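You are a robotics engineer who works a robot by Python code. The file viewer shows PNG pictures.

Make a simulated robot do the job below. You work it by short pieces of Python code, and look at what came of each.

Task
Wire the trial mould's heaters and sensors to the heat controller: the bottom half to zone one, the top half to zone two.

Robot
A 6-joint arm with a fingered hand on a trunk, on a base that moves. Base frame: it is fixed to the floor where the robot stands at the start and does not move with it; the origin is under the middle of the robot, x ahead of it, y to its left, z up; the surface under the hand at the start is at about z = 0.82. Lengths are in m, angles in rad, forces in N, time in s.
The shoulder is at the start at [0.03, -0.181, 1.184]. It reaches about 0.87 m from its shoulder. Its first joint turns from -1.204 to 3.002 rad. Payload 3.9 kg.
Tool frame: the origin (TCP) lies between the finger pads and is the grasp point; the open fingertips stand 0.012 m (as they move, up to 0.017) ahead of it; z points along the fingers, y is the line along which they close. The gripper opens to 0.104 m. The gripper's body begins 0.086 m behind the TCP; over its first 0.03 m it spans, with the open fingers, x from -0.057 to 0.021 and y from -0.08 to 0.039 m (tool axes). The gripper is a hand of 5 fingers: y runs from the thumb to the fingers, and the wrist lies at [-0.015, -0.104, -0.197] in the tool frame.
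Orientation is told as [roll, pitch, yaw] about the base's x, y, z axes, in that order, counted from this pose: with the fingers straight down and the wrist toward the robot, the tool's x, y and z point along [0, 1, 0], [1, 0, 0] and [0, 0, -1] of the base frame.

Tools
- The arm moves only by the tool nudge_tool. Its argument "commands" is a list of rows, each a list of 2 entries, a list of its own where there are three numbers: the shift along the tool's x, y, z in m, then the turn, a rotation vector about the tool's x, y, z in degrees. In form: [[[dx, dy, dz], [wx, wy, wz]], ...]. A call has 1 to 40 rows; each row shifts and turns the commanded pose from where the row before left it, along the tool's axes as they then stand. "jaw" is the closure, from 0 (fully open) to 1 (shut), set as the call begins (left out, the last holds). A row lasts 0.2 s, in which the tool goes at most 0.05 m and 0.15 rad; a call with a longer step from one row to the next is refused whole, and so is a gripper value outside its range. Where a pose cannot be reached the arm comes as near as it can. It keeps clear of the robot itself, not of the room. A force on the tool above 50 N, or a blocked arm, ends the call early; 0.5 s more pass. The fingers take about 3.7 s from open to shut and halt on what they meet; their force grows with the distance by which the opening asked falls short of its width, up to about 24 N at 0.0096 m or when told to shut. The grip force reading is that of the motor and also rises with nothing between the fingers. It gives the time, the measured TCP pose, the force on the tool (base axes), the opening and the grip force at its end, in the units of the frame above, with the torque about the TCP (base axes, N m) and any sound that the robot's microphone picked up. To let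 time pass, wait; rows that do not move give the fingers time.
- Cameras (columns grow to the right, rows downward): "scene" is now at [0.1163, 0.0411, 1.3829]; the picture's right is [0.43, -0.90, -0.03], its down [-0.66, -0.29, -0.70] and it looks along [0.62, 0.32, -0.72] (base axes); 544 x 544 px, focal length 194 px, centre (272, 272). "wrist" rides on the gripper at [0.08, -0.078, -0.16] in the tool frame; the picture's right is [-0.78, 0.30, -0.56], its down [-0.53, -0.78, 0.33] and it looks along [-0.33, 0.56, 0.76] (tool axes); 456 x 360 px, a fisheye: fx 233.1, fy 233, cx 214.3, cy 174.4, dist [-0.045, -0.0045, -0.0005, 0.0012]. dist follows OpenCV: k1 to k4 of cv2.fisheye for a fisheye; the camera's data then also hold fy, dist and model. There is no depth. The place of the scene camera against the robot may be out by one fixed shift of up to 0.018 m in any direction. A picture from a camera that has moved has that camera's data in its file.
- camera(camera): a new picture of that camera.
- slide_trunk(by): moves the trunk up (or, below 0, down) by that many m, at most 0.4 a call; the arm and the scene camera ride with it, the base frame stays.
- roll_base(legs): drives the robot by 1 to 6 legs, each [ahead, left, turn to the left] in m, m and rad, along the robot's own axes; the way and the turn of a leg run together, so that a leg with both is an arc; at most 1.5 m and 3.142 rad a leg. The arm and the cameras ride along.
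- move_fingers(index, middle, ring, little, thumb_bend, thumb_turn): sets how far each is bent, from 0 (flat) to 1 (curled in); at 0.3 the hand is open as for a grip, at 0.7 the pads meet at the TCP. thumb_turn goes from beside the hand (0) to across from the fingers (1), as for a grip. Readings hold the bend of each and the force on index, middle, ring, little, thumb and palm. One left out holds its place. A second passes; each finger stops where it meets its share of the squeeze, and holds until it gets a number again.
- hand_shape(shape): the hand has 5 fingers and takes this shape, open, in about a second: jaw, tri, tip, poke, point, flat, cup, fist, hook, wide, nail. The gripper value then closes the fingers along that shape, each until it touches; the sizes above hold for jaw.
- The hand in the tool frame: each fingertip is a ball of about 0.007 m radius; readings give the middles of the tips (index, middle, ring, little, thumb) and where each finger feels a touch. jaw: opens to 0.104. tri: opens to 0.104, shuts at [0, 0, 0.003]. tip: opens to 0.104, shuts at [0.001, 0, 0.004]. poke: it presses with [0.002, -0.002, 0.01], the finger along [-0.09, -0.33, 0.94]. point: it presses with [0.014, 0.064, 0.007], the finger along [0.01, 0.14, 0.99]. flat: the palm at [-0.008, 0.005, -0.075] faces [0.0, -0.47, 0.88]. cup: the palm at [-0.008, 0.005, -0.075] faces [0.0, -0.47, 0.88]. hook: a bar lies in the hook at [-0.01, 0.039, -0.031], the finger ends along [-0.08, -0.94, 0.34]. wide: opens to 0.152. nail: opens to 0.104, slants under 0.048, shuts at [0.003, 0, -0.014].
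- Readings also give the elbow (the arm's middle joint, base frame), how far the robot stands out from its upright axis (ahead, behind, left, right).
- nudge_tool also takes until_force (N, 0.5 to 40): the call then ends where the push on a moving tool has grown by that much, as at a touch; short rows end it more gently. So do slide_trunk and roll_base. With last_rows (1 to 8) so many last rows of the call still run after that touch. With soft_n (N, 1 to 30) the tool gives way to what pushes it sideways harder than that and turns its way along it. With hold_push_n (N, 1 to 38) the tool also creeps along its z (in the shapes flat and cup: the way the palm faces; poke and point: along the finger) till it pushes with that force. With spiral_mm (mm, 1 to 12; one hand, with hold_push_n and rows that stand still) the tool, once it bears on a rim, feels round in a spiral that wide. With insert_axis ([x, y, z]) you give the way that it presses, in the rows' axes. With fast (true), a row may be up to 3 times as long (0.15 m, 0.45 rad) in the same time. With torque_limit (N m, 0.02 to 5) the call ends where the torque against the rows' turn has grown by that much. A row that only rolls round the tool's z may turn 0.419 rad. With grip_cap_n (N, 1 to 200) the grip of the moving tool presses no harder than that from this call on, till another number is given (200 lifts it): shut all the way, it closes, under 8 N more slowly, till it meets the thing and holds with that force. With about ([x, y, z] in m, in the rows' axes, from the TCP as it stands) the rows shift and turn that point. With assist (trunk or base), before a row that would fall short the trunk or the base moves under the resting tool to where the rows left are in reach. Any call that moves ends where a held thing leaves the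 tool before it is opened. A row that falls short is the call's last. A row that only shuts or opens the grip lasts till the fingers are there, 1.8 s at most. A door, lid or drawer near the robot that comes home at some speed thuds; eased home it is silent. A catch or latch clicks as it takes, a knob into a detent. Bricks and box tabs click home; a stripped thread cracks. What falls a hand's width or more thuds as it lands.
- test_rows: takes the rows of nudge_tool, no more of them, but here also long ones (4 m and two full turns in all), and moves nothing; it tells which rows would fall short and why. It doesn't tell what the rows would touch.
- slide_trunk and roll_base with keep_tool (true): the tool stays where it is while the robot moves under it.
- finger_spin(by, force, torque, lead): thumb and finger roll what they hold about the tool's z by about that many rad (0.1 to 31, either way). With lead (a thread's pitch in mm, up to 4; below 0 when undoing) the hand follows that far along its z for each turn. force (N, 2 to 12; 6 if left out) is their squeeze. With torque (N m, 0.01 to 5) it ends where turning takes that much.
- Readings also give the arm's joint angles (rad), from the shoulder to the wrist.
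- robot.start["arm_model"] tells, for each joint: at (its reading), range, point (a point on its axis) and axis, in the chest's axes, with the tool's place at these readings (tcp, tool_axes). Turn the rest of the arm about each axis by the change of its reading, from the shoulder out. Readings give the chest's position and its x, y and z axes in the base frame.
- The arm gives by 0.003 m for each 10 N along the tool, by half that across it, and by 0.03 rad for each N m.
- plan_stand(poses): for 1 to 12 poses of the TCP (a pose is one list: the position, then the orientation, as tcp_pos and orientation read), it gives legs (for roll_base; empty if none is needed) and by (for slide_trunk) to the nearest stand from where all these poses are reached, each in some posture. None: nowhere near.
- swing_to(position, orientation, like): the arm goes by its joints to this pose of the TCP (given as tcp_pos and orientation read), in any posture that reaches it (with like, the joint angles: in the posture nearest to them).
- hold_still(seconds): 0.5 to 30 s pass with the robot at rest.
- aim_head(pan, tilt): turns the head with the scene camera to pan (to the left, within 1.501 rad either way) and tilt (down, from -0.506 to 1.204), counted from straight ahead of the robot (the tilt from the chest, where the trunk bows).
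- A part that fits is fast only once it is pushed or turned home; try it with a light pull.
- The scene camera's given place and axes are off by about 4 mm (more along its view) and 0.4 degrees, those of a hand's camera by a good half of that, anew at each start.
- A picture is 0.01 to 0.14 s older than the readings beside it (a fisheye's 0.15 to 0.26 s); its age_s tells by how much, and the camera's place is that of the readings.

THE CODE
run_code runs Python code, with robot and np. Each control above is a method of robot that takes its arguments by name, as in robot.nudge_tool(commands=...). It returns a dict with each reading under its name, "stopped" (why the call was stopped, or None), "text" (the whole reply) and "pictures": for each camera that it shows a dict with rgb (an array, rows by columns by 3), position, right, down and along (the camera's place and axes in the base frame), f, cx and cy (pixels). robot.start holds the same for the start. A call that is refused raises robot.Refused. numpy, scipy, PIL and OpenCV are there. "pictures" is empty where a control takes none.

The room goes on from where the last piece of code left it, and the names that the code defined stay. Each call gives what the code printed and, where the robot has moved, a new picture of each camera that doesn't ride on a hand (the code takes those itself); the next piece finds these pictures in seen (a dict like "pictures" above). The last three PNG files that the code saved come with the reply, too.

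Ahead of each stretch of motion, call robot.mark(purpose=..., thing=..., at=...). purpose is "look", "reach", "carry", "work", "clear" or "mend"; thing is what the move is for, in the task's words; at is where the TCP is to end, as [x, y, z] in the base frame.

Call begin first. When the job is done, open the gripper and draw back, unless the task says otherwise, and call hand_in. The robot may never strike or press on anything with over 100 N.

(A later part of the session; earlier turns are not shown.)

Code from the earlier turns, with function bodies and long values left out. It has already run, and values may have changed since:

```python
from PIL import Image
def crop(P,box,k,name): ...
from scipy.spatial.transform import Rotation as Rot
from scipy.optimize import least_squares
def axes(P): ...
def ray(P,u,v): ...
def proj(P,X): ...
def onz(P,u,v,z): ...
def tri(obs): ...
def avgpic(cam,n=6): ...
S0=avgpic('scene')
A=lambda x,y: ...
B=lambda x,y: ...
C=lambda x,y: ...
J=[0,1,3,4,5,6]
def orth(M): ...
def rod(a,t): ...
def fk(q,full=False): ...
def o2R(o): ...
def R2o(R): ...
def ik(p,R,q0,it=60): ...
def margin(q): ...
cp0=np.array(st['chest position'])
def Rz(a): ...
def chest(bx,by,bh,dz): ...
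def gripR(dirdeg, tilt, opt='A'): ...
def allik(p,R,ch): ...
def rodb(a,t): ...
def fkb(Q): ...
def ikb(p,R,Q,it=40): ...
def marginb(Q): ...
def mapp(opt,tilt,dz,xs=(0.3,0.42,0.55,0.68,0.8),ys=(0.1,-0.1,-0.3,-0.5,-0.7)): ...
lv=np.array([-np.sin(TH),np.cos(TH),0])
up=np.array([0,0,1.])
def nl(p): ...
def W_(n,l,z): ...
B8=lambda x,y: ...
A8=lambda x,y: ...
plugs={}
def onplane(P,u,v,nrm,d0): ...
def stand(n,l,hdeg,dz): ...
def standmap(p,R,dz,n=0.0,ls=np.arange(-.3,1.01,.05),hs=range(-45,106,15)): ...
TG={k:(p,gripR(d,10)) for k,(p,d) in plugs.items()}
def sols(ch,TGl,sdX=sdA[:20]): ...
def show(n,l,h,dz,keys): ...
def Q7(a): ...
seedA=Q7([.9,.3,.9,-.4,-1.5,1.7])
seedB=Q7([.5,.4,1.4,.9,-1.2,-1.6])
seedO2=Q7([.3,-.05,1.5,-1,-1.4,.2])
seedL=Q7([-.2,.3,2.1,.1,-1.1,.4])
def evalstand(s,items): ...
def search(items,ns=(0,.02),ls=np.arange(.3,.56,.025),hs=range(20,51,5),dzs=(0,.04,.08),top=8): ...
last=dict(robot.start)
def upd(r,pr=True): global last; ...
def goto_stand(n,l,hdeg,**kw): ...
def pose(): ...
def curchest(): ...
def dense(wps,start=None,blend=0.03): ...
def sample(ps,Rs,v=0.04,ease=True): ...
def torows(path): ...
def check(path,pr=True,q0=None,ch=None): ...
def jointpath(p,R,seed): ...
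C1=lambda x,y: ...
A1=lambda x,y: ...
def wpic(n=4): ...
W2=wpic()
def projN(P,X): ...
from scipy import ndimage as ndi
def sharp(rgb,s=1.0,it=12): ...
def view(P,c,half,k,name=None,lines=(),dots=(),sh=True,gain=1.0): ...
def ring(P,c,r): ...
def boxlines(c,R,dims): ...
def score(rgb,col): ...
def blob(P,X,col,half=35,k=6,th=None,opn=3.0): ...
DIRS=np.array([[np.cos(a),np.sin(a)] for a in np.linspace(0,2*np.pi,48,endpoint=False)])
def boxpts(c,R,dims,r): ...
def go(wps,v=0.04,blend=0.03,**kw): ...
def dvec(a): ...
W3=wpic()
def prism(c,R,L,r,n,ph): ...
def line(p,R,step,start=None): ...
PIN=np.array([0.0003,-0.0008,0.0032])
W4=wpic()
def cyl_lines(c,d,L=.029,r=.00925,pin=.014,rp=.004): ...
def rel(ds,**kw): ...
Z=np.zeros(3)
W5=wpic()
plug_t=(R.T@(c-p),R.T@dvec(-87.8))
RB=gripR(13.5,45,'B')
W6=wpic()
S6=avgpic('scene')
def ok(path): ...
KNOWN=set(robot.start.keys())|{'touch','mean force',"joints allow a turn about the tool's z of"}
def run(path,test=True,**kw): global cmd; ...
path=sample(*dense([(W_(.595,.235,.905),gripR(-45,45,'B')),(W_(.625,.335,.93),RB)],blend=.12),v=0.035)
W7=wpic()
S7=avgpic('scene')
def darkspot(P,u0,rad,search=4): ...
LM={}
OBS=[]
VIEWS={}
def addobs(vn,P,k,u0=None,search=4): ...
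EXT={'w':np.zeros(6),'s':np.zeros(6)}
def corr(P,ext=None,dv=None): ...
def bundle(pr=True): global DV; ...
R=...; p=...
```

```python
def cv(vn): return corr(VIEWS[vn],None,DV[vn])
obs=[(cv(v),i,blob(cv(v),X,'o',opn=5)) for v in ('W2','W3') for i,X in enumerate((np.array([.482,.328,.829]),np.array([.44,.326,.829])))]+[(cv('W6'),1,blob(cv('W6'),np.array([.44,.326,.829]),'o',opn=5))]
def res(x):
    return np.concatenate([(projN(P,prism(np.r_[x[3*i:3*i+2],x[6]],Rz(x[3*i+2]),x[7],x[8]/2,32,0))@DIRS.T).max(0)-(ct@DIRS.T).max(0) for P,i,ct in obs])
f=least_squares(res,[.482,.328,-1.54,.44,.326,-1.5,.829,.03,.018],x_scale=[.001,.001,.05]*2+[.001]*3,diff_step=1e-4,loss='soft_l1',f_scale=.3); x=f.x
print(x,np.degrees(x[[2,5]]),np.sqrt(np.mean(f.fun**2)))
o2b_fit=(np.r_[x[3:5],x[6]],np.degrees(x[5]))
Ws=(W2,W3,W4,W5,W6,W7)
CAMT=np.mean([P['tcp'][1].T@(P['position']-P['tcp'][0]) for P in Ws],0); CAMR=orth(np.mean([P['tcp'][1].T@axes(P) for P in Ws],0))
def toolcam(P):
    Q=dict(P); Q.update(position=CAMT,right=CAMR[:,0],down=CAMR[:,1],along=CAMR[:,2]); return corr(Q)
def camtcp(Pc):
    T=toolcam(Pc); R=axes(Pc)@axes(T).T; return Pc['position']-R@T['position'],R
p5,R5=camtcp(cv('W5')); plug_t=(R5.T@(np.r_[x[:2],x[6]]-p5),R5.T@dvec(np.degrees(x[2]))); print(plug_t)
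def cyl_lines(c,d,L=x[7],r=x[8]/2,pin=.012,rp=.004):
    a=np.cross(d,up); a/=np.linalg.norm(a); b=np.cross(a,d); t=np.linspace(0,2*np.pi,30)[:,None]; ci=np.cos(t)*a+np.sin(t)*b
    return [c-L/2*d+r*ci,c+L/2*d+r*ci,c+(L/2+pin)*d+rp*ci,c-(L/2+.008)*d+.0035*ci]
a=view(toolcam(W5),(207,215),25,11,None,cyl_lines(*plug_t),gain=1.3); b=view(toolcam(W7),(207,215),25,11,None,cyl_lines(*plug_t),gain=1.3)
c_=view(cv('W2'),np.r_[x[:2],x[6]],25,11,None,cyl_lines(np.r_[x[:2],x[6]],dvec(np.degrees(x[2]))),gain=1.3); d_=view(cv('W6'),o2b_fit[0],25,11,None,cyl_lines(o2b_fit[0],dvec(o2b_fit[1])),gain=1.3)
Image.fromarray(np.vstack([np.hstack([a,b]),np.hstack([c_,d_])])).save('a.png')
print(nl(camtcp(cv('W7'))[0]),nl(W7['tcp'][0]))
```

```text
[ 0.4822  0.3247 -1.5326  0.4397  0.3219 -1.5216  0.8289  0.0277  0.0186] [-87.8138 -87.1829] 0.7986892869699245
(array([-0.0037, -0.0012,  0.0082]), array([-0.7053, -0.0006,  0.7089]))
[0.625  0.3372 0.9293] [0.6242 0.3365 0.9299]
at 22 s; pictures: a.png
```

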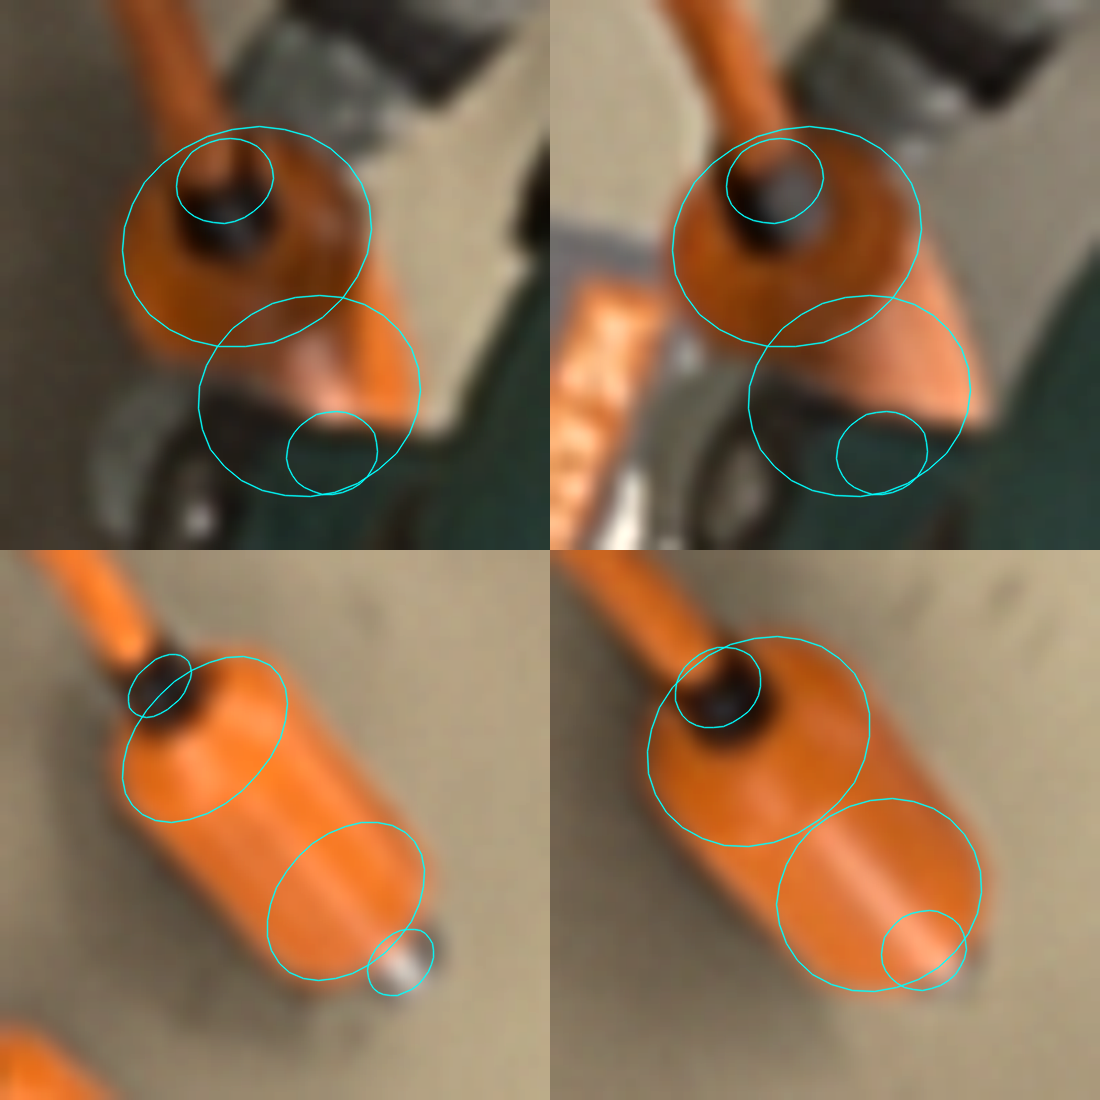

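```python
PD=12.8; ND=dvec(PD); RB=gripR(PD,44.5,'B')
tip_t=np.array([-.004,-.0018,.008])+0.028*np.array([-.717,-.0,.697])
pt=LM['bh']-0.008*ND-RB@tip_t; print(nl(pt))
go([(pt-0.02*ND+[0,0,.008],RB),(pt,RB)],v=0.022,blend=.02)
def look(vn,keys,search=4):
    P=wpic(); VIEWS[vn]=P
    for k in keys: addobs(vn,P,k,None,search)
    bundle(False); return P
W8=look('W8',['bs1','bs2'])
def where(vn,tip_t,target):
    p,R=camtcp(cv(vn)); p2,R2=VIEWS[vn]['tcp']
    print('tip-socket mm (cam)',np.round(nl(p+R@tip_t-target)*1000,1),'(reading)',np.round(nl(p2+R2@tip_t-target)*1000,1)); return p+R@tip_t-target
e=where('W8',tip_t,LM['bh']); print(nl(LM['bh']))
crop(W8,(0,0,456,360),2.5,'a.png'); view(toolcam(W8),(207,215),40,11,'b.png',cyl_lines(*plug_t),gain=1.3);
```

```text
[0.674  0.351  0.8539]
rows 7 worst e 0.0001 margin 0.53 maxdq 0.08 end q [ 0.31  0.26  1.63  0.71 -1.04 -1.54]
t 24.3 stop None tcp nl [0.6756 0.3508 0.8538] ori [-0.782, -0.006, 1.795] F(nlz) [ 0.2  1.  -0.3] w 0.0143 gf 10.9
 err mm [ 1.5 -0.2 -0.1] deg [ 0.34 -0.31  0.05] q [0.302, 0.262, 0.0, 1.635, 0.712, -1.035, -1.538] ff [8.7, 0.0, 0.0, 0.1, 8.7, 0.0] 
   W8 bs1 [198.5 284.1] d [-0.1  1.2] q0.63
   W8 bs2 [194.9 294.8] d [-0.   1.1] q0.63
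rms px 0.05 max 0.19 ew [ 0.6265  1.7063  2.624  -2.1894  1.1874  1.7113] sd [0.9  0.59 0.47 0.88 0.61 0.65] es [-0.3571 -0.1084  4.0101 -0.1634 -4.6271 -1.1024]
tip-socket mm (cam) [-5.9  1.2 -0.8] (reading) [-6.7  0.2  0.1]
[0.7187 0.3484 0.8511]
b.png origin 167 175 k 11
at 24 s; pictures: scene, a.png, b.png
```

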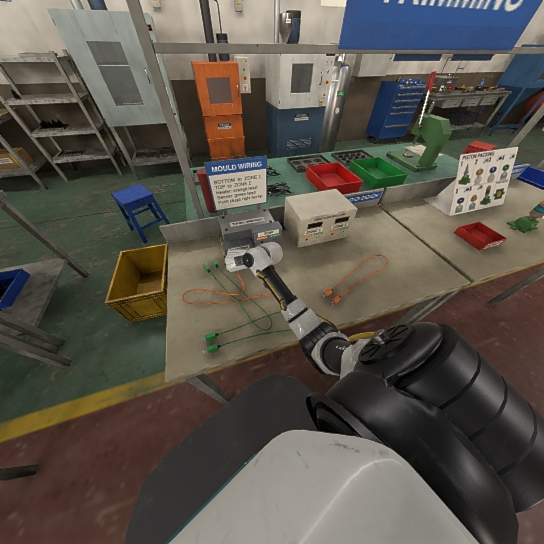

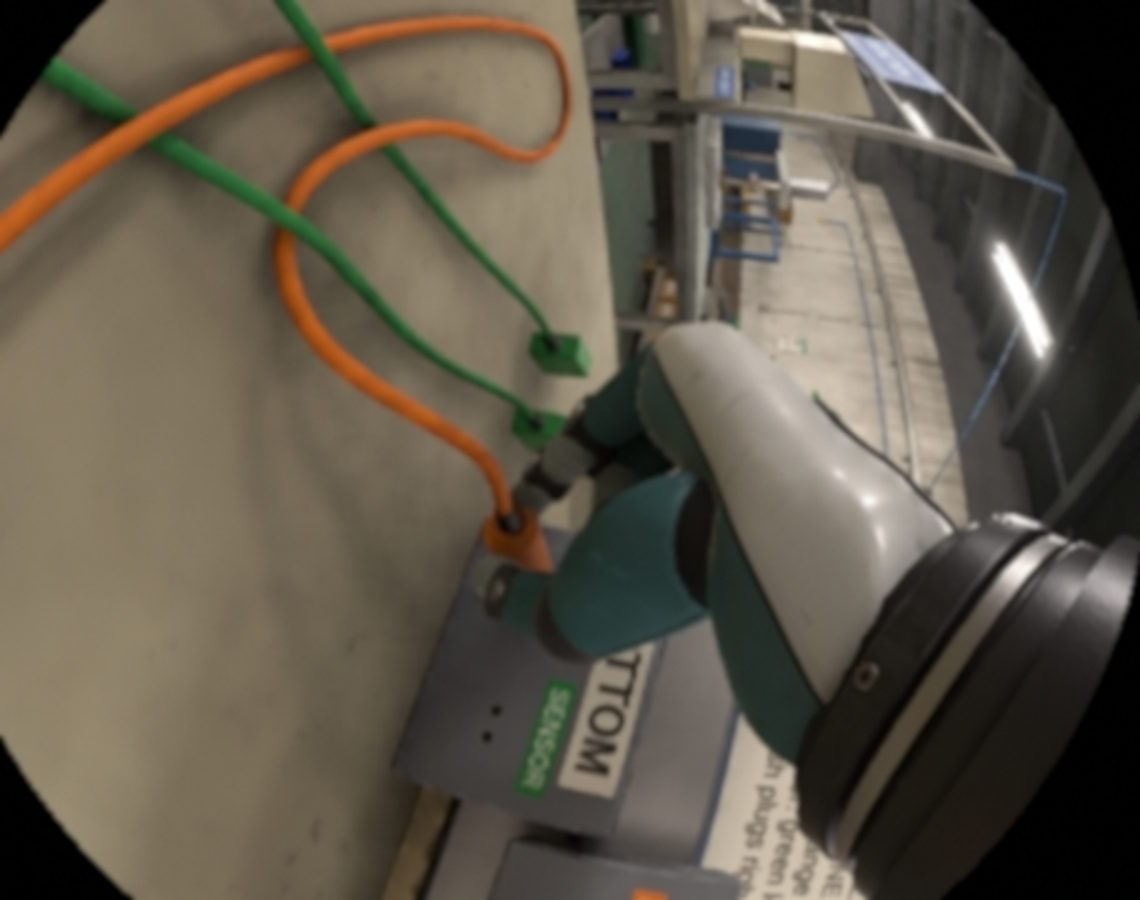

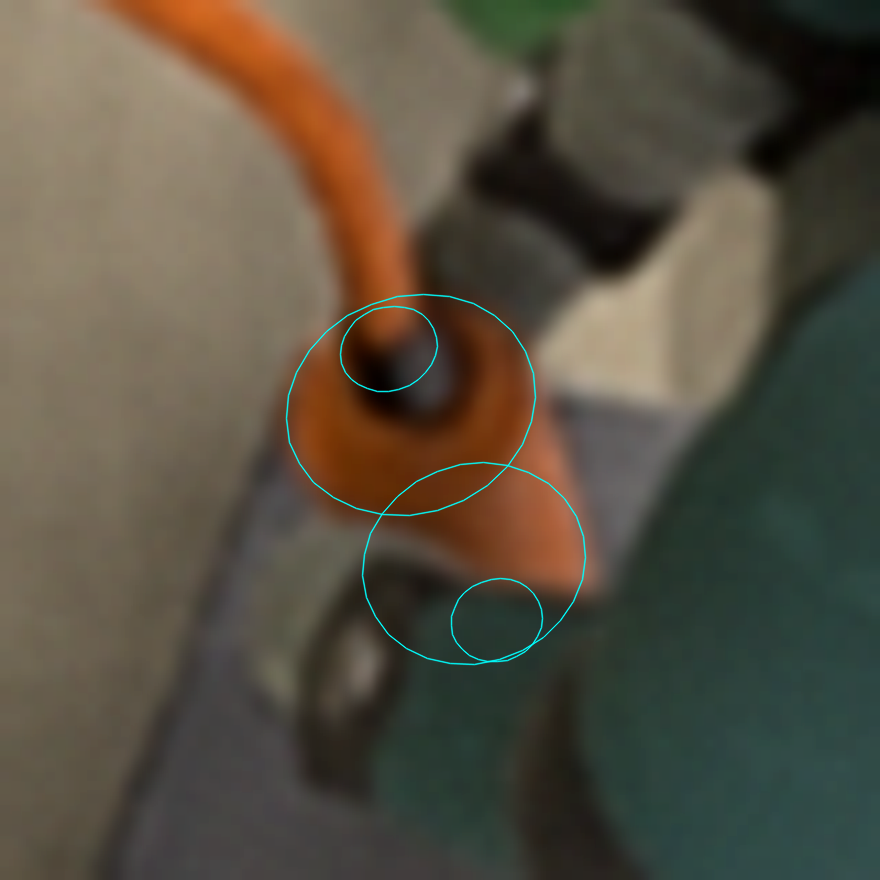

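```python
robot.mark(purpose='work',thing='push the orange heater plug into the mould bottom half',at=W_(.695,.350,.854).tolist())
r=rel([W_(.002,-.0009,.0004)]+[.0015*ND]*12,until_force=4)
W9=look('W9',['bs1','bs2']); e=where('W9',tip_t,LM['bh']); print(last['touch'],last['ft_torque'])
view(toolcam(W9),(207,215),40,11,'b.png',cyl_lines(*plug_t),gain=1.3);
```

```text
t 27.0 stop stopped in row 11: the force on the tool changed by as much as was asked; the commanded pose now lies on the row's line, as far along as the tool got tcp nl [0.69   0.3481 0.8542] ori [-0.782, -0.006, 1.793] F(nlz) [-0.7 -0.5 -0.7] w 0.0144 gf 21.7
 err mm [-5.5 -1.5  0. ] deg [ 0.   -0.   -0.11] q [0.342, 0.267, 0.0, 1.583, 0.726, -1.031, -1.557] ff [20.0, 0.0, 0.0, 0.0, 20.4, 0.1] 
 !! stopped in row 11: the force on the tool changed by as much as was asked; the commanded pose now lies on the row's line, as far along as the tool got
   W9 bs1 [195.  279.7] d [ 0.2 -0.5] q0.64
   W9 bs2 [190.9 290.9] d [ 0.2 -0.5] q0.61
rms px 0.05 max 0.19 ew [ 0.5905  1.7652  2.5333 -1.9743  1.1833  1.7046] sd [0.9  0.58 0.46 0.87 0.61 0.62] es [-0.4157 -0.0713  3.9279 -0.1753 -4.6543 -1.1699]
tip-socket mm (cam) [ 6.3 -0.4  0.2] (reading) [ 7.8 -2.6  0.5]
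[[0.0012, 0.0091, 0.0027], None, None, None, [0.0004, -0.0098, 0.0021]] [0.01, 0.0, -0.01]
b.png origin 167 175 k 11
at 27 s; pictures: scene, b.png
```

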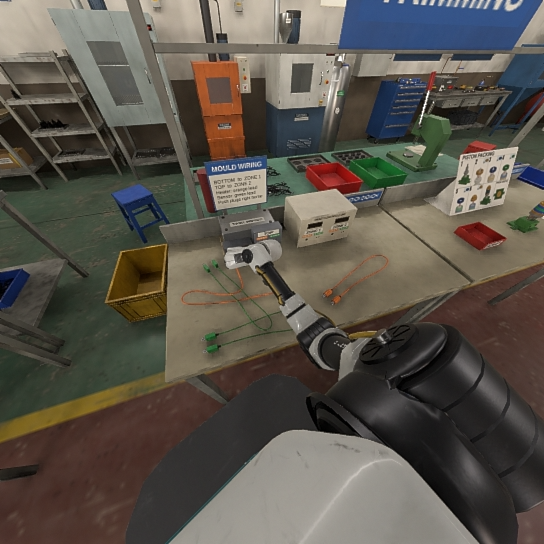

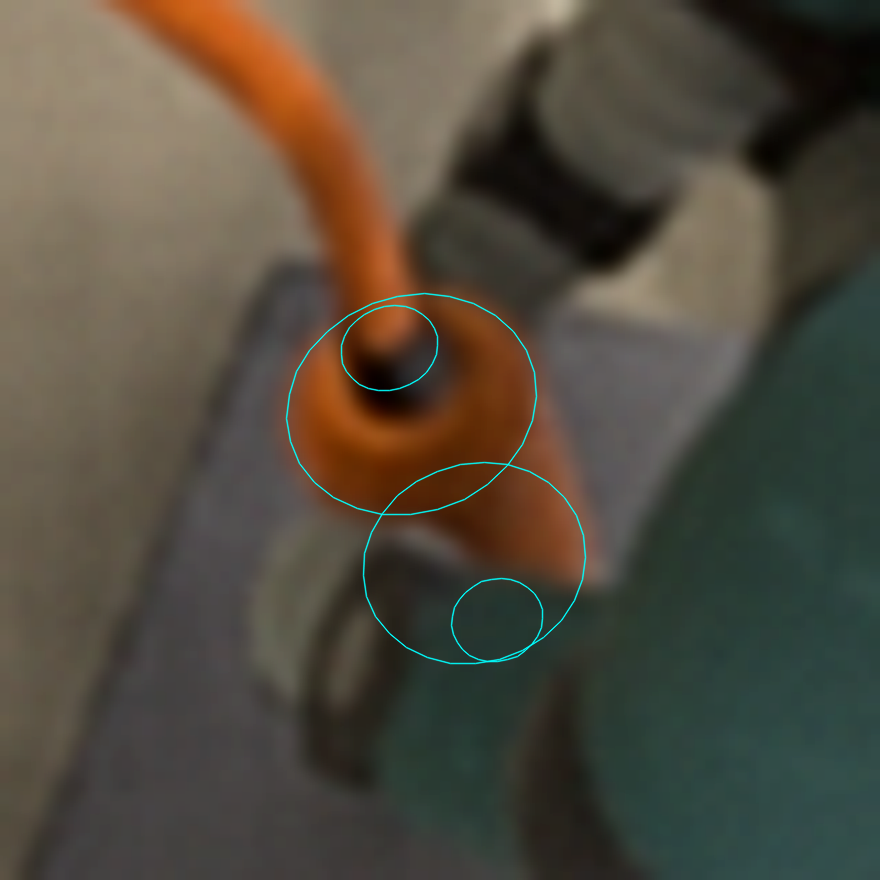

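```python
r=rel([.001*ND]*12,until_force=20)
W10=look('W10',['bs1','bs2']); e=where('W10',tip_t,LM['bh']); print(last['touch'],last['ft_torque'])
view(toolcam(W10),(207,215),40,11,'b.png',cyl_lines(*plug_t),gain=1.3);
```

```text
t 29.6 stop None tcp nl [0.6952 0.3501 0.8524] ori [-0.777, -0.009, 1.795] F(nlz) [-10.2   2.5  -0.4] w 0.0147 gf 24.4
 err mm [-6.8  2.1 -1.8] deg [0.18 0.28 0.12] q [0.37, 0.265, 0.0, 1.538, 0.74, -1.03, -1.576] ff [22.9, 0.0, 0.1, 0.0, 21.5, 0.0] 
   W10 bs1 [194.8 280.3] d [ 0.3 -2.2] q0.67
   W10 bs2 [190.8 291.7] d [ 0.3 -2.3] q0.67
rms px 0.05 max 0.19 ew [ 0.5253  1.9837  2.2448 -1.2222  1.2572  1.4371] sd [0.9  0.58 0.46 0.87 0.6  0.61] es [-0.6037  0.0089  3.7141 -0.2077 -4.7274 -1.5171]
tip-socket mm (cam) [12.2  1.1 -1.5] (reading) [13.2 -1.  -1.5]
[[-0.0001, 0.0093, 0.0028], None, None, None, [0.0011, -0.0093, 0.0013]] [-0.01, 0.01, 0.03]
b.png origin 167 175 k 11
at 30 s; pictures: scene, b.png
```

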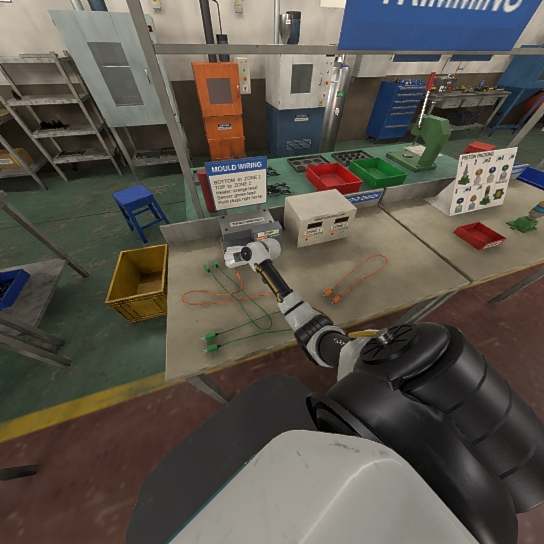

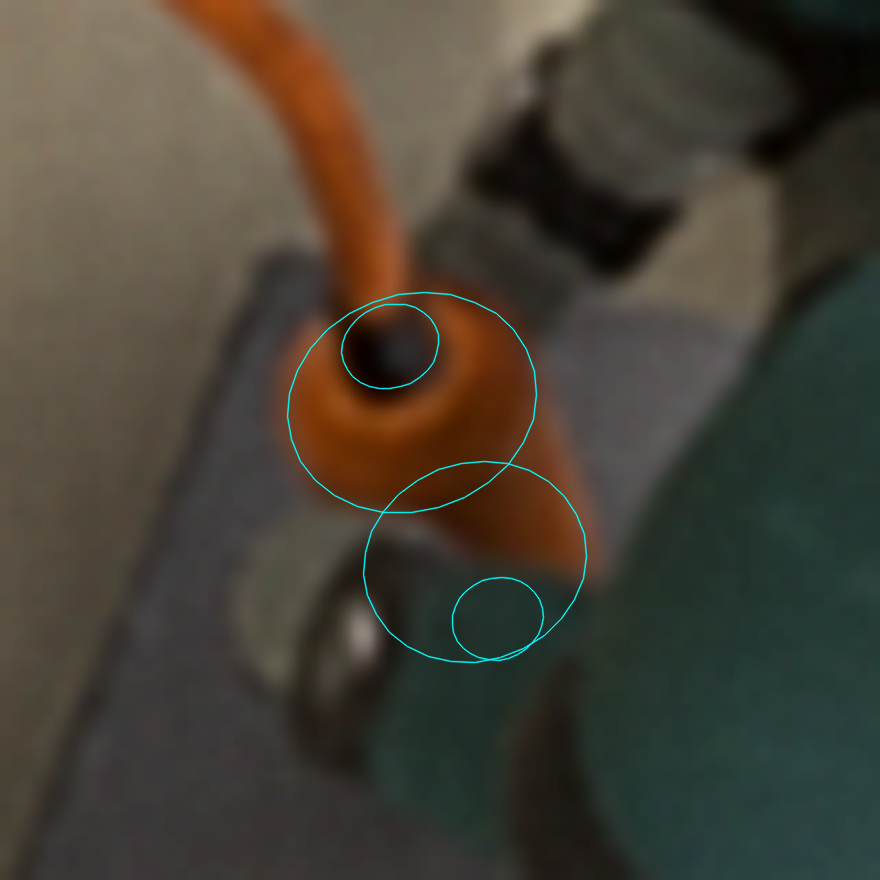

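```python
OBS[:]=[o for o in OBS if o[0]!='W10']; bundle(False)
def peek(keys,search=5):
    P=wpic(); Pc=corr(P); out={}
    for k in keys:
        X=LM[k]; rad=(0.0045 if k.endswith('h') else 0.002)*P['f']/np.linalg.norm(X-P['position']); out[k]=darkspot(P,proj(Pc,X),rad,search)[0]
    print(out); return P
r=rel([.001*ND]*7+[Z,Z],until_force=8)
W11=peek(['bs1','bs2']); print(last['touch'],last['fingertips'],last['ft_torque'],nl(camtcp(corr(W11))[0]))
view(toolcam(W11),(207,215),40,11,'b.png',cyl_lines(*plug_t),gain=1.3);
```

```text
rms px 0.05 max 0.19 ew [ 0.592   1.7621  2.5374 -1.9635  1.1865  1.6996] sd [0.9  0.58 0.46 0.87 0.61 0.62] es [-0.4247 -0.0721  3.9544 -0.1764 -4.6584 -1.1769]
t 31.7 stop None tcp nl [0.6996 0.3515 0.8545] ori [-0.773, -0.01, 1.798] F(nlz) [-16.4   1.1   0.8] w 0.0147 gf 23.9
 err mm [-2.6  1.5  2.1] deg [0.06 0.23 0.17] q [0.391, 0.267, 0.0, 1.508, 0.75, -1.03, -1.588] ff [24.8, 0.0, 0.0, 0.0, 23.7, 0.1] meanF [-17.    1.1   0.8]
 !! heard: snap
{'bs1': array([192.706 , 278.3333]), 'bs2': array([188.5828, 290.1192])}
[[0.0008, 0.0095, 0.0032], None, None, None, [0.0004, -0.009, 0.0013]] [[0.0006, 0.0129, 0.0038], [-0.0083, -0.0019, -0.0587], [-0.0262, -0.0042, -0.0663], [-0.0363, -0.006, -0.0702], [0.0026, -0.014, 0.002]] [0.0, 0.04, 0.08] [0.6997 0.3499 0.8532]
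b.png origin 167 175 k 11
at 32 s; pictures: scene, b.png
```

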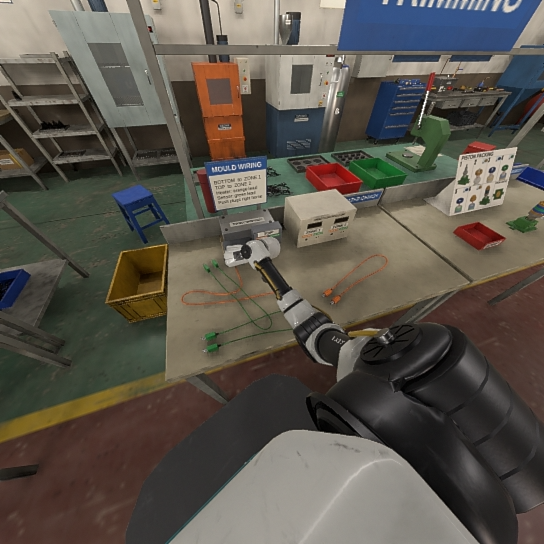

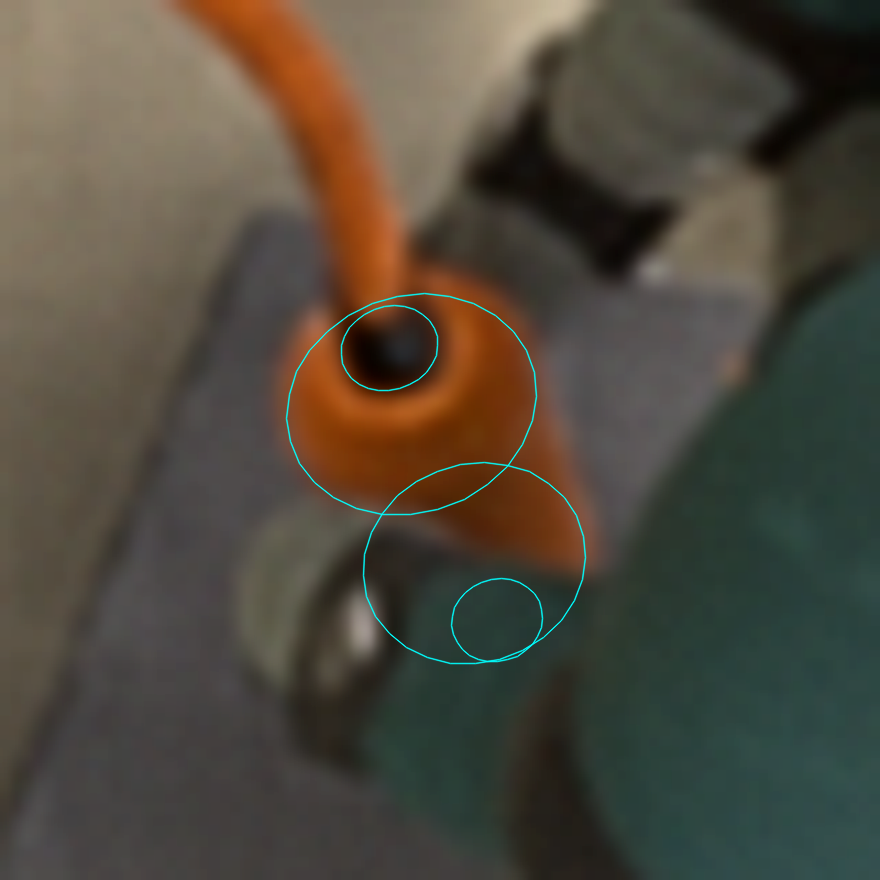

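```python
r=rel([-.002*ND]*3+[-.001*ND]*5+[Z,Z],until_force=20)
W12=peek(['bs1','bs2']); print(last['touch'],last['fingertips'],last['ft_torque'],nl(camtcp(corr(W12))[0]))
view(corr(W12),(207,215),40,11,'b.png',cyl_lines(LM['bh']-.015*ND,ND,L=.03,r=.01),gain=1.3);
```

```text
t 33.9 stop None tcp nl [0.6974 0.3482 0.8548] ori [-0.782, -0.006, 1.791] F(nlz) [ 2.7 -0.6 -3. ] w 0.0138 gf 24.2
 err mm [ 8.8 -3.4  0.3] deg [-0.24 -0.51 -0.41] q [0.367, 0.265, 0.0, 1.548, 0.735, -1.026, -1.573] ff [21.9, 0.0, 0.0, 0.1, 22.4, 0.0] meanF [ 2.2 -0.1 -2.8]
{'bs1': array([192.992 , 278.2655]), 'bs2': array([189.0013, 289.7954])}
[[-0.0007, 0.0086, 0.0031], None, None, None, [-0.0009, -0.0103, 0.0015]] [[0.0006, 0.0129, 0.0038], [-0.0083, -0.0019, -0.0587], [-0.0262, -0.0042, -0.0663], [-0.0363, -0.006, -0.0702], [0.0004, -0.0136, 0.0019]] [0.03, -0.02, 0.02] [0.6967 0.3515 0.8533]
b.png origin 167 175 k 11
at 34 s; pictures: scene, b.png
```

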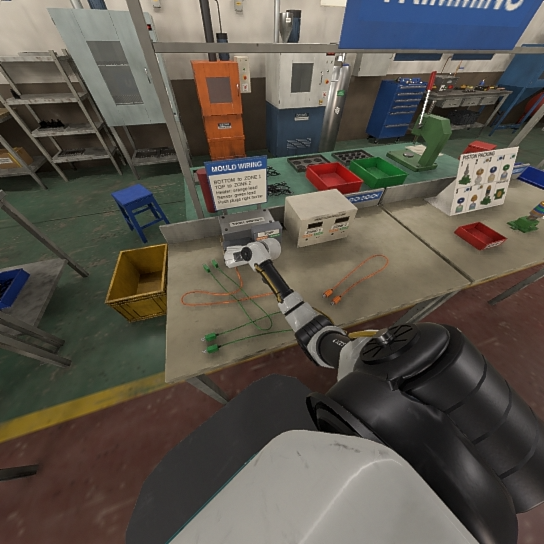

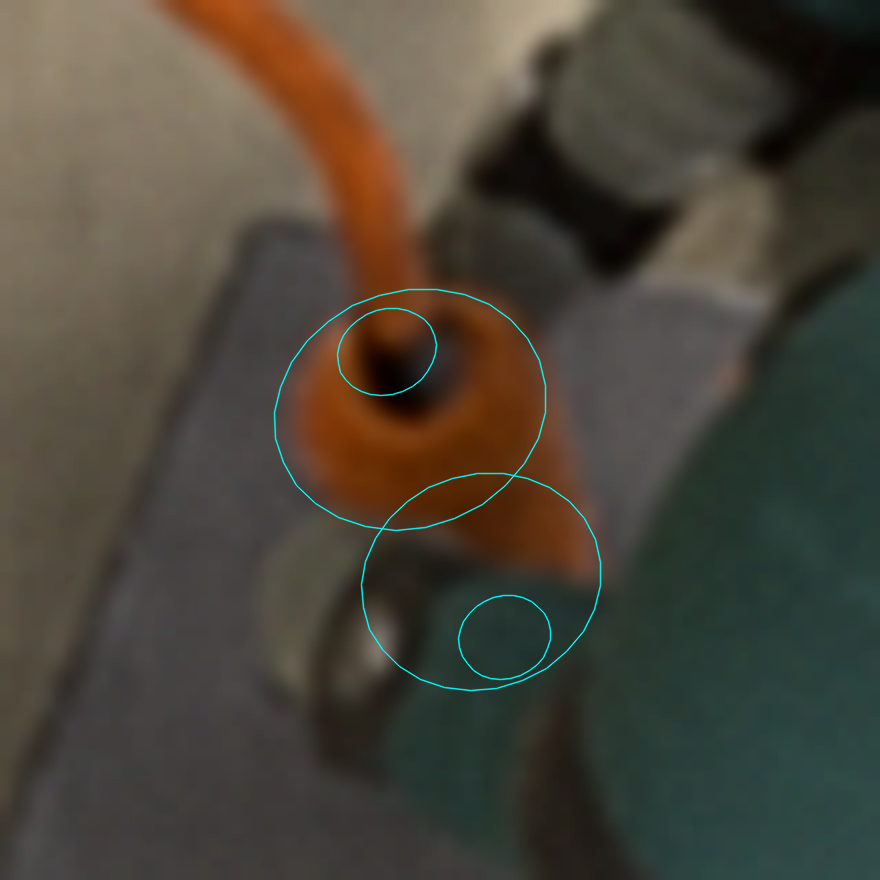

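```python
print(o2b_fit)
def testpose(p,R,via=()):
    path=[pose()]+list(via)+[(p,R)]
    return robot.test_rows(commands=torows(path))['text'].split('\n')[0]
c2,a2=o2b_fit
via=[(W_(.64,.33,.92),RB),(W_(.595,.235,.905),gripR(-45,45,'B')),(W_(.56,.2,.88),gripR(-87,45,'B'))]
cp,cR=curchest()
for tilt in (45,40,35):
  for roll in (0,-6,6):
    Rg=rod(dvec(a2),np.radians(roll))@gripR(a2,tilt,'B')
    for h in (0,.03):
        pg=c2-0.005*dvec(a2)-Rg@PIN+[0,0,h]; q,e=ik(cR.T@(pg-cp),cR.T@Rg,seedO2)
        print(tilt,roll,h,np.round(q[J],2),np.round(fk(q,True)[2][2],3),testpose(pg,Rg,via)[:110])
for q in ([0.178,-0.08,0,1.674,-0.937,-1.347,0.051],Q7([.15,-.08,1.73,-.87,-1.27,-.06]),Q7([.09,-.07,1.9,-.57,-1.12,-.46]),Q7([.08,-.04,1.95,-.44,-1.11,-.6])): print(np.round(fk(np.array(q),True)[2][2],3))
```

```text
(array([0.4397, 0.3219, 0.8289]), np.float64(-87.18294707744153))
45 0 0 [ 0.08 -0.12  1.63 -1.05 -1.38  0.27] [ 0.094 -0.142 -0.324] would fall short: row 4 (row 4: the arm would meet the robot's body; short by 0.034 m and 0.0 rad; the last po
45 0 0.03 [ 0.1  -0.13  1.7  -1.04 -1.43  0.19] [ 0.1   -0.138 -0.323] would fall short: row 4 (row 4: the arm would meet the robot's body; short by 0.03 m and 0.0 rad; the last pos
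45 -6 0 [ 0.13 -0.1   1.61 -0.97 -1.46  0.18] [ 0.109 -0.147 -0.322] would fall short: row 4 (row 4: the arm would meet the robot's body; short by 0.026 m and 0.035 rad; the last 
45 -6 0.03 [ 0.15 -0.11  1.69 -0.97 -1.52  0.1 ] [ 0.117 -0.145 -0.32 ] would fall short: row 4 (row 4: the arm would meet the robot's body; short by 0.022 m and 0.035 rad; the last 
45 6 0 [ 0.03 -0.13  1.63 -1.13 -1.3   0.38] [ 0.079 -0.138 -0.326] would fall short: row 4 (row 4: the arm would meet the robot's body; short by 0.039 m and 0.052 rad; another p
45 6 0.03 [ 0.05 -0.14  1.71 -1.13 -1.34  0.29] [ 0.084 -0.134 -0.325] would fall short: row 4 (row 4: the arm would meet the robot's body; short by 0.033 m and 0.052 rad; the last 
40 0 0 [ 0.07 -0.1   1.69 -0.95 -1.39  0.27] [ 0.09  -0.148 -0.326] would fall short: row 4 (row 4: the arm would meet the robot's body; short by 0.025 m and 0.035 rad; the last 
40 0 0.03 [ 0.09 -0.11  1.76 -0.95 -1.45  0.19] [ 0.098 -0.145 -0.324] would fall short: row 4 (row 4: the arm would meet the robot's body; short by 0.023 m and 0.035 rad; the last 
40 -6 0 [ 0.12 -0.08  1.67 -0.87 -1.48  0.18] [ 0.107 -0.155 -0.323] would fall short: row 4 (row 4: the arm would meet the robot's body; short by 0.011 m and 0.017 rad; the last 
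40 -6 0.03 [ 0.15 -0.08  1.74 -0.87 -1.55  0.11] [ 0.115 -0.153 -0.321] would fall short: row 4 (row 4: the arm would meet the robot's body; short by 0.011 m and 0.017 rad; the last 
40 6 0 [ 0.02 -0.11  1.69 -1.04 -1.29  0.37] [ 0.073 -0.143 -0.327] would fall short: row 4 (row 4: the arm would meet the robot's body; short by 0.032 m and 0.052 rad; another p
40 6 0.03 [ 0.04 -0.13  1.77 -1.03 -1.35  0.28] [ 0.08  -0.139 -0.326] would fall short: row 4 (row 4: the arm would meet the robot's body; short by 0.028 m and 0.07 rad; the last p
35 0 0 [ 0.05 -0.07  1.75 -0.85 -1.4   0.27] [ 0.085 -0.157 -0.327] would fall short: row 4 (row 4: the arm would meet the robot's body; short by 0.009 m and 0.017 rad; another p
35 0 0.03 [ 0.08 -0.08  1.82 -0.85 -1.47  0.2 ] [ 0.094 -0.154 -0.325] would fall short: row 4 (row 4: the arm would meet the robot's body; short by 0.009 m and 0.017 rad; another p
35 -6 0 [ 0.11 -0.05  1.73 -0.77 -1.5   0.2 ] [ 0.104 -0.164 -0.324] every row is in reach
35 -6 0.03 [ 0.14 -0.05  1.8  -0.77 -1.57  0.13] [ 0.113 -0.163 -0.322] every row is in reach
35 6 0 [-0.   -0.09  1.76 -0.94 -1.3   0.37] [ 0.068 -0.15  -0.329] would fall short: row 4 (row 4: the arm would meet the robot's body; short by 0.024 m and 0.07 rad; another po
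35 6 0.03 [ 0.02 -0.1   1.83 -0.93 -1.36  0.28] [ 0.076 -0.147 -0.327] would fall short: row 4 (row 4: the arm would meet the robot's body; short by 0.021 m and 0.07 rad; another po
[ 0.126 -0.154 -0.318]
[ 0.117 -0.154 -0.321]
[ 0.097 -0.158 -0.325]
[ 0.094 -0.167 -0.326]
at 34 s; pictures: scene
```

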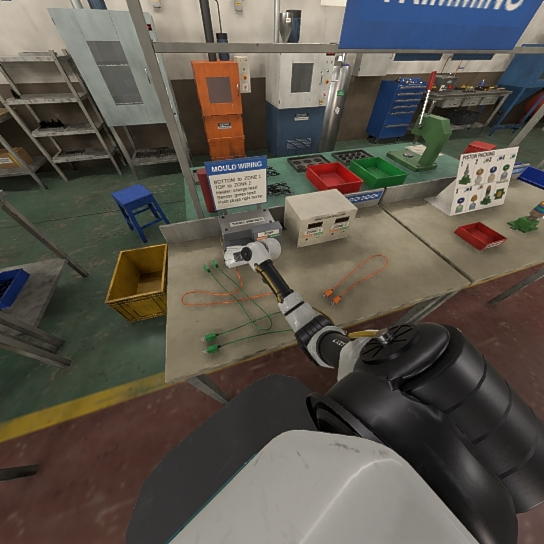

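```python
bx,by,bh_=last['robot x, y, heading']; cp,cR=curchest()
cpB=Rz(-bh_)@(cp-[bx,by,0]); cRB=Rz(-bh_)@cR; print(cpB,cp0)
def chest(bx,by,bh,dz):
    s=dz/0.07; pitch=0.0761+(0.027-0.0761)*s
    return np.array([bx,by,0])+Rz(bh)@(cp0+(cpB-cp0)*s), Rz(bh)@rod([0,1,0],max(pitch,0))
socks=dict(z1h=LM['z1h'],z1s=LM['z1h']-.056*lv,z2h=LM['z1h']-.132*lv,z2s=LM['z1h']-.188*lv,bh=LM['bh'],bs=(LM['bs1']+LM['bs2'])/2,th=LM['th'],ts=(LM['ts1']+LM['ts2'])/2)
def search(items,ns=(0,.02),ls=np.arange(.3,.56,.025),hs=range(20,51,5),dzs=(.07,),top=8):
    out=[]
    for n in ns:
      for l in ls:
        for h in hs:
          for dz in dzs:
            Q,e,m,sv,el=evalstand((n,l,h,dz),items)
            eb=np.min(Q[:,1]+0.04+np.maximum(0,Q[:,0]-.15)*.5)
            if e.max()<1e-3: out.append((min(m.min()/0.2,sv.min()/0.035,eb/0.05),(n,round(float(l),3),h,dz),m.min(),sv.min(),eb))
    out.sort(key=lambda x:-x[0])
    for o in out[:top]: print('%.2f'%o[0],o[1],'m %.2f sv %.3f eb %.2f'%o[2:])
    return out
RA=gripR(PD,10,'A')
itB=[(c2+[0,.008,.03],gripR(a2,45,'B'),seedO2),(socks['z1h']-.01*ND,RB,seedB),(socks['z1h']-.08*ND+[0,0,.06],RB,seedB)]
itA=[(*TG[k],seedA) for k in ('g2a','g2b')]+[(socks[k]-d*ND,RA,seedA) for k in ('bs','z1s') for d in (.01,.09)]
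print('B');search(itB,ns=(0,.024),hs=range(30,46,2));print('both');o=search(itA+itB,ns=(0,.024,.04),ls=np.arange(.37,.5,.015),hs=range(30,46,2))
```

```text
[-0.0198 -0.0022  1.2565] [-0.0072 -0.0012  1.1861]
B
-0.58 (0, 0.4, 36, 0.07) m 0.30 sv 0.026 eb -0.03
-0.63 (0.024, 0.425, 34, 0.07) m 0.15 sv 0.022 eb -0.03
-1.23 (0, 0.4, 34, 0.07) m 0.29 sv 0.026 eb -0.06
-1.41 (0.024, 0.425, 32, 0.07) m 0.29 sv 0.029 eb -0.07
-1.65 (0, 0.375, 36, 0.07) m 0.27 sv 0.023 eb -0.08
-1.80 (0, 0.4, 32, 0.07) m 0.26 sv 0.019 eb -0.09
-2.03 (0.024, 0.4, 34, 0.07) m 0.08 sv 0.018 eb -0.10
-2.17 (0.024, 0.425, 30, 0.07) m 0.25 sv 0.024 eb -0.11
both
0.07 (0.04, 0.46, 32, 0.07) m 0.20 sv 0.003 eb 0.02
0.03 (0.024, 0.445, 34, 0.07) m 0.22 sv 0.001 eb 0.03
-0.33 (0.024, 0.43, 34, 0.07) m 0.16 sv 0.023 eb -0.02
-0.64 (0.04, 0.445, 32, 0.07) m 0.18 sv 0.025 eb -0.03
-1.12 (0.024, 0.43, 32, 0.07) m 0.16 sv 0.017 eb -0.06
-1.20 (0.024, 0.415, 34, 0.07) m 0.11 sv 0.013 eb -0.06
-1.43 (0.04, 0.445, 30, 0.07) m 0.15 sv 0.025 eb -0.07
-1.56 (0.04, 0.43, 32, 0.07) m 0.16 sv 0.022 eb -0.08
at 34 s; pictures: none, as the robot has not moved
```

```python
for h in (36,38,40,42):
    Q,e,m,sv,el=evalstand((.024,.417,h,.07),itB[:1]); print(h,np.round(Q[0][J],2))
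for t in (10,20):
    RA=gripR(PD,t,'A')
    it=itB[1:]+[(plugs[k][0]+[0,0,hh],gripR(plugs[k][1],t),seedL) for k in ('o1a','o1b') for hh in (0,.06)]+[(socks[k]-d*ND,RA,seedA) for k in ('th','z2h') for d in (.01,.09)]
    print('tilt',t); o=search(it,ns=(-.02,0,.02),ls=np.arange(.0,.35,.025),hs=range(24,50,3),top=5)
    if o: print(np.round(evalstand(o[0][1],it)[0][:,J],2))
```

```text
36 [ 0.06 -0.05  1.74 -0.99 -1.49  0.23]
38 [ 0.04 -0.01  1.77 -0.96 -1.52  0.25]
40 [ 0.01  0.03  1.79 -0.92 -1.56  0.28]
42 [-0.01  0.07  1.82 -0.89 -1.6   0.3 ]
tilt 10
tilt 20
at 34 s; pictures: none, as the robot has not moved
```

```python
def good(s,it):
    Q,e,m,sv,el=evalstand(s,it); eb=Q[:,1]+0.04+np.maximum(0,Q[:,0]-.15)*.5
    return (e<1e-3)&(m>.08)&(sv>.02)&(eb>0)
def groups(t):
    RA=gripR(PD,t,'A'); G={'z1hB':itB[1:]}
    for k in ('o1','g1','g2'): G[k]=[(plugs[k+s][0]+[0,0,hh],gripR(plugs[k+s][1],t),seedA if k=='g2' else seedL) for s in 'ab' for hh in (0,.05)]
    for k in ('th','z2h','bs','z1s','ts','z2s'): G[k]=[(socks[k]-d*ND,RA,seedA) for d in (.01,.08)]
    return G
def smap(G,n,dz,ls=np.arange(0,.81,.05),hs=range(20,51,5)):
    it=sum(G.values(),[]); print('n',n,'dz',dz); print('    '+''.join('%-19s'%k for k in G))
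    for h in hs:
        M=np.array([good((n,l,h,dz),it) for l in ls]); i=0; s=''
        for k,v in G.items():
            s+=''.join(str(int(l*10+.01)) if g else '.' for l,g in zip(ls,M[:,i:i+len(v)].all(1)))+'  '; i+=len(v)
        print('%3d'%h,s)
for t in (10,20):
    print('tilt',t)
    for n in (-.03,.02): smap(groups(t),n,.07)
```

```text
tilt 10
n -0.03 dz 0.07
    z1hB               o1                 g1                 g2                 th                 z2h                bs                 z1s                ts                 z2s                
 20 001122...........  ....2233.........  ..............77.  .................  .................  .................  .................  .................  .................  .................  
 25 0011223..........  ...122...........  .............67..  .................  .................  .................  .................  .................  .................  .................  
 30 0011223..........  ..112............  .............67..  .................  .................  .................  .................  .................  .................  .................  
 35 00112233.........  ..11.............  ............6....  ............667..  ........4455.....  .................  .................  .................  .......3445......  .................  
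 40 00112233.........  .011.............  .................  ...........566778  .......344556....  .01122...........  ..........556....  ..11223..........  ......334455.....  0011.............  
 45 0011.............  .01..............  .................  ..........5566778  ......33445566...  001122...........  .........45566...  .0112233.........  .....23344556....  00112............  
 50 001..............  00...............  .................  .........45566778  ..........5566...  0011223..........  .......34455667..  001122334........  .........4556....  001122...........  
n 0.02 dz 0.07
    z1hB               o1                 g1                 g2                 th                 z2h                bs                 z1s                ts                 z2s                
 20 .0112233.........  ....22...........  .................  ............6677.  ........44556....  ...12............  .................  ....22...........  .......34455.....  ..11.............  
 25 001122334........  ...12............  .................  ...........566778  .......3445566...  .011223..........  ..........5566...  ..112233.........  ......3344556....  00112............  
 30 001122334........  .................  .................  ..........5566778  ......334455667..  0011223..........  ........4455667..  .01122334........  .....233445566...  001122...........  
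 35 001122...........  .................  .................  .........45566778  .....2334455667..  00112233.........  .......344556677.  0011223344.......  ....2233445566...  0011223..........  
 40 0011.............  .................  .................  ........445566778  ....22.....56677.  001122334........  .......3445566778  0011223344.......  ...12.....55667..  0011223..........  
 45 001..............  .................  .................  ........445566778  ...........56....  ..1122334........  ......33445566778  00..223344.......  ..........55.....  .0112233.........  
 50 00...............  .................  .................  .......3445566778  ...........5.....  ...122...........  .....23....566...  .....23..........  .................  ..11.............  
tilt 20
n -0.03 dz 0.07
    z1hB               o1                 g1                 g2                 th                 z2h                bs                 z1s                ts                 z2s                
 20 001122...........  ...12233..55.....  .............677.  .................  .................  .................  .................  .................  .................  .................  
 25 0011223..........  ..1122...........  ............667..  .................  .........455.....  .................  .................  .................  ........445......  .................  
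 30 0011223..........  ..112............  ............66...  ...........56677.  .......3445566...  .01122...........  ...........56....  ...1223..........  ......3344556....  00112............  
 35 00112233.........  .011.............  .................  ..........5566778  ......33445566...  0011223..........  .........455667..  .0112233.........  .....23344556....  001122...........  
 40 00112233.........  .01..............  .................  .........45566778  .....2334455667..  00112233.........  ........4455667..  .01122334........  ....2233445566...  001122...........  
 45 0011.............  00...............  .................  ........445566778  .....2334455667..  00112233.........  .......344556677.  0011223344.......  ...12233445566...  0011223..........  
 50 001..............  00...............  .................  ........445566778  ....22334455.....  0011223..........  ......3344556677.  001122334........  ...12233445......  001122...........  
n 0.02 dz 0.07
    z1hB               o1                 g1                 g2                 th                 z2h                bs                 z1s                ts                 z2s                
 20 .0112233.........  ...122...........  .................  ...........566778  .......34455667..  .0112233.........  .........455667..  ..1122334........  ......33445566...  001122...........  
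 25 001122334........  ...12............  .................  ..........5566778  .......344556677.  00112233.........  ........44556677.  .011223344.......  .....2334455667..  0011223..........  
 30 001122334........  ..11.............  .................  ........445566778  .....23344556677.  001122334........  .......3445566778  0011223344.......  ....22334455667..  00112233.........  
 35 001122...........  .................  .................  ........445566778  ....2233445566778  001122334........  ......33445566778  00112233445......  ...122334455667..  00112233.........  
 40 0011.............  .................  .................  .......3445566778  ...122334455667..  0011223344.......  ......33445566778  00112233445......  ..112233445566...  00112233.........  
 45 001..............  .................  .................  .......3445566778  ...1223344556....  0011223..........  .....23344556677.  00112233.........  ..112233445......  001122...........  
 50 00...............  .................  .................  ......33445566778  ..112.....5......  00112............  ....2233445566...  0011223..........  .011.....4.......  0011.............
at 34 s; pictures: none, as the robot has not moved
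```

```python
for t,n,dz in ((25,.0,.07),(22,.02,.12),(22,.02,.155),(22,.045,.155)):
    print('tilt',t); smap(groups(t),n,dz,hs=range(25,56,5))
```

```text
tilt 25
n 0.0 dz 0.07
    z1hB               o1                 g1                 g2                 th                 z2h                bs                 z1s                ts                 z2s                
 25 00112233.........  ..112............  .................  .........45566778  ......334455667..  00112233.........  ........44556677.  .01122334........  .....233445566...  0011223..........  
 30 00112233.........  ..11.............  .................  .........45566778  .....23344556677.  001122334........  .......344556677.  0011223344.......  ....22334455667..  0011223..........  
 35 001122334........  .011.............  .................  ........445566778  ....223344556677.  001122334........  .......3445566778  00112233445......  ...122334455667..  00112233.........  
 40 00112............  .01..............  .................  .......3445566778  ....2233445566778  001122334........  ......33445566778  00112233445......  ...1223344556677.  00112233.........  
 45 001..............  0................  .................  .......3445566778  ...1223344556....  00112233.........  .....233445566778  001122334........  ..1122334455.....  0011223..........  
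 50 00...............  .................  .................  ......33445566778  ...12233445......  00112............  .....233445566...  0011223..........  .011223344.......  0011.............  
 55 0................  .................  .................  ......334455667..  ..112....4.......  0011.............  ....223344556....  001122...........  .011....4........  001..............  
tilt 22
n 0.02 dz 0.12
    z1hB               o1                 g1                 g2                 th                 z2h                bs                 z1s                ts                 z2s                
 25 0011223..........  ..1122...........  .............67..  ...........566778  .......34455667..  .011223..........  ..........5566...  ..112233.........  .....233445566...  001122...........  
 30 00112233.........  ..112............  ............667..  ..........5566778  ......334455667..  00112233.........  ........4455667..  .01122334........  .....233445566...  0011223..........  
 35 00112233.........  .0112............  ............66...  .........45566778  .....23344556677.  00112233.........  .......344556677.  0011223344.......  ....22334455667..  0011223..........  
 40 001122...........  .011.............  ............66...  ........445566778  ....223344556677.  001122334........  .......3445566778  0011223344.......  ...122334455667..  00112233.........  
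 45 0011.............  .01..............  ...........56....  ........445566778  ....22334455667.8  001122334........  ......33445566778  00112233445......  ...12233445566...  00112233.........  
 50 001..............  001..............  ...........56....  .......3445566778  ...1223344556....  0011223.4........  .....23344556677.  001122334.5......  ..112233445......  001122.3.........  
 55 00...............  00...............  ...........5.....  .......3445566778  ...12233445......  001122...........  .....233445566...  0011223..........  .011223344.......  0011.............  
tilt 22
n 0.02 dz 0.155
    z1hB               o1                 g1                 g2                 th                 z2h                bs                 z1s                ts                 z2s                
 25 001122...........  ..112233.........  .............677.  .................  ........44556....  .................  .................  .................  .......34455.....  .................  
 30 0011223..........  ..11223..........  ............667..  ............6677.  .......3445566...  .01122...........  ...........56....  ...12233.........  ......3344556....  00112............  
 35 0011223..........  .01122.....5.....  ............667..  ..........5566778  ......334455667..  0011223..........  .........455667..  ..1122334........  .....233445566...  001122...........  
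 40 00112233.........  .0112............  ............66...  .........45566778  .....2334455667..  00112233.........  ........44556677.  .01122334........  ....2233445566...  0011223..........  
 45 00112............  .011.............  ...........566...  .........45566778  ....223344556677.  00112233.........  .......344556677.  0011223344.......  ...122334455667..  0011223..........  
 50 0011.............  001..............  ...........56....  ........445566778  ....2233445566.7.  001122334........  ......3344556677.  0011223344.......  ...1223344556.7..  0011223..........  
 55 001..............  001..............  ...........56....  ........445566778  ...122334455.....  0011223.4........  ......3344556677.  00112233.4.......  ..112233445......  00112233.........  
tilt 22
n 0.045 dz 0.155
    z1hB               o1                 g1                 g2                 th                 z2h                bs                 z1s                ts                 z2s                
 25 .011223..........  ..11223..........  .............677.  ...........566778  .......34455667..  .011223..........  ..........5566...  ..112233.........  ......33445566...  001122...........  
 30 00112233.........  ..1122...........  ............667..  ..........5566778  ......3344556677.  00112233.........  ........4455667..  .01122334........  .....233445566...  0011223..........  
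 35 00112233.........  ..112............  ............667..  .........45566778  .....23344556677.  00112233.........  ........44556677.  0011223344.......  ....22334455667..  0011223..........  
 40 0011223..........  .0112............  ............66...  ........445566778  ....223344556677.  001122334........  .......3445566778  0011223344.......  ...122334455667..  00112233.........  
 45 00112............  .011.............  ............66...  ........445566778  ....2233445566778  001122334........  ......33445566778  00112233445......  ...1223344556677.  00112233.........  
 50 0011.............  .01..............  ...........56....  .......3445566778  ...1223344556....  00112233.........  ......33445566778  0011223344.......  ..1122334455.....  0011223..........  
 55 001..............  001..............  ...........56....  .......3445566778  ...122334455.....  001122..44.......  .....2334455667.8  001122334........  .0112233445......  00112..3.........
at 34 s; pictures: none, as the robot has not moved
```

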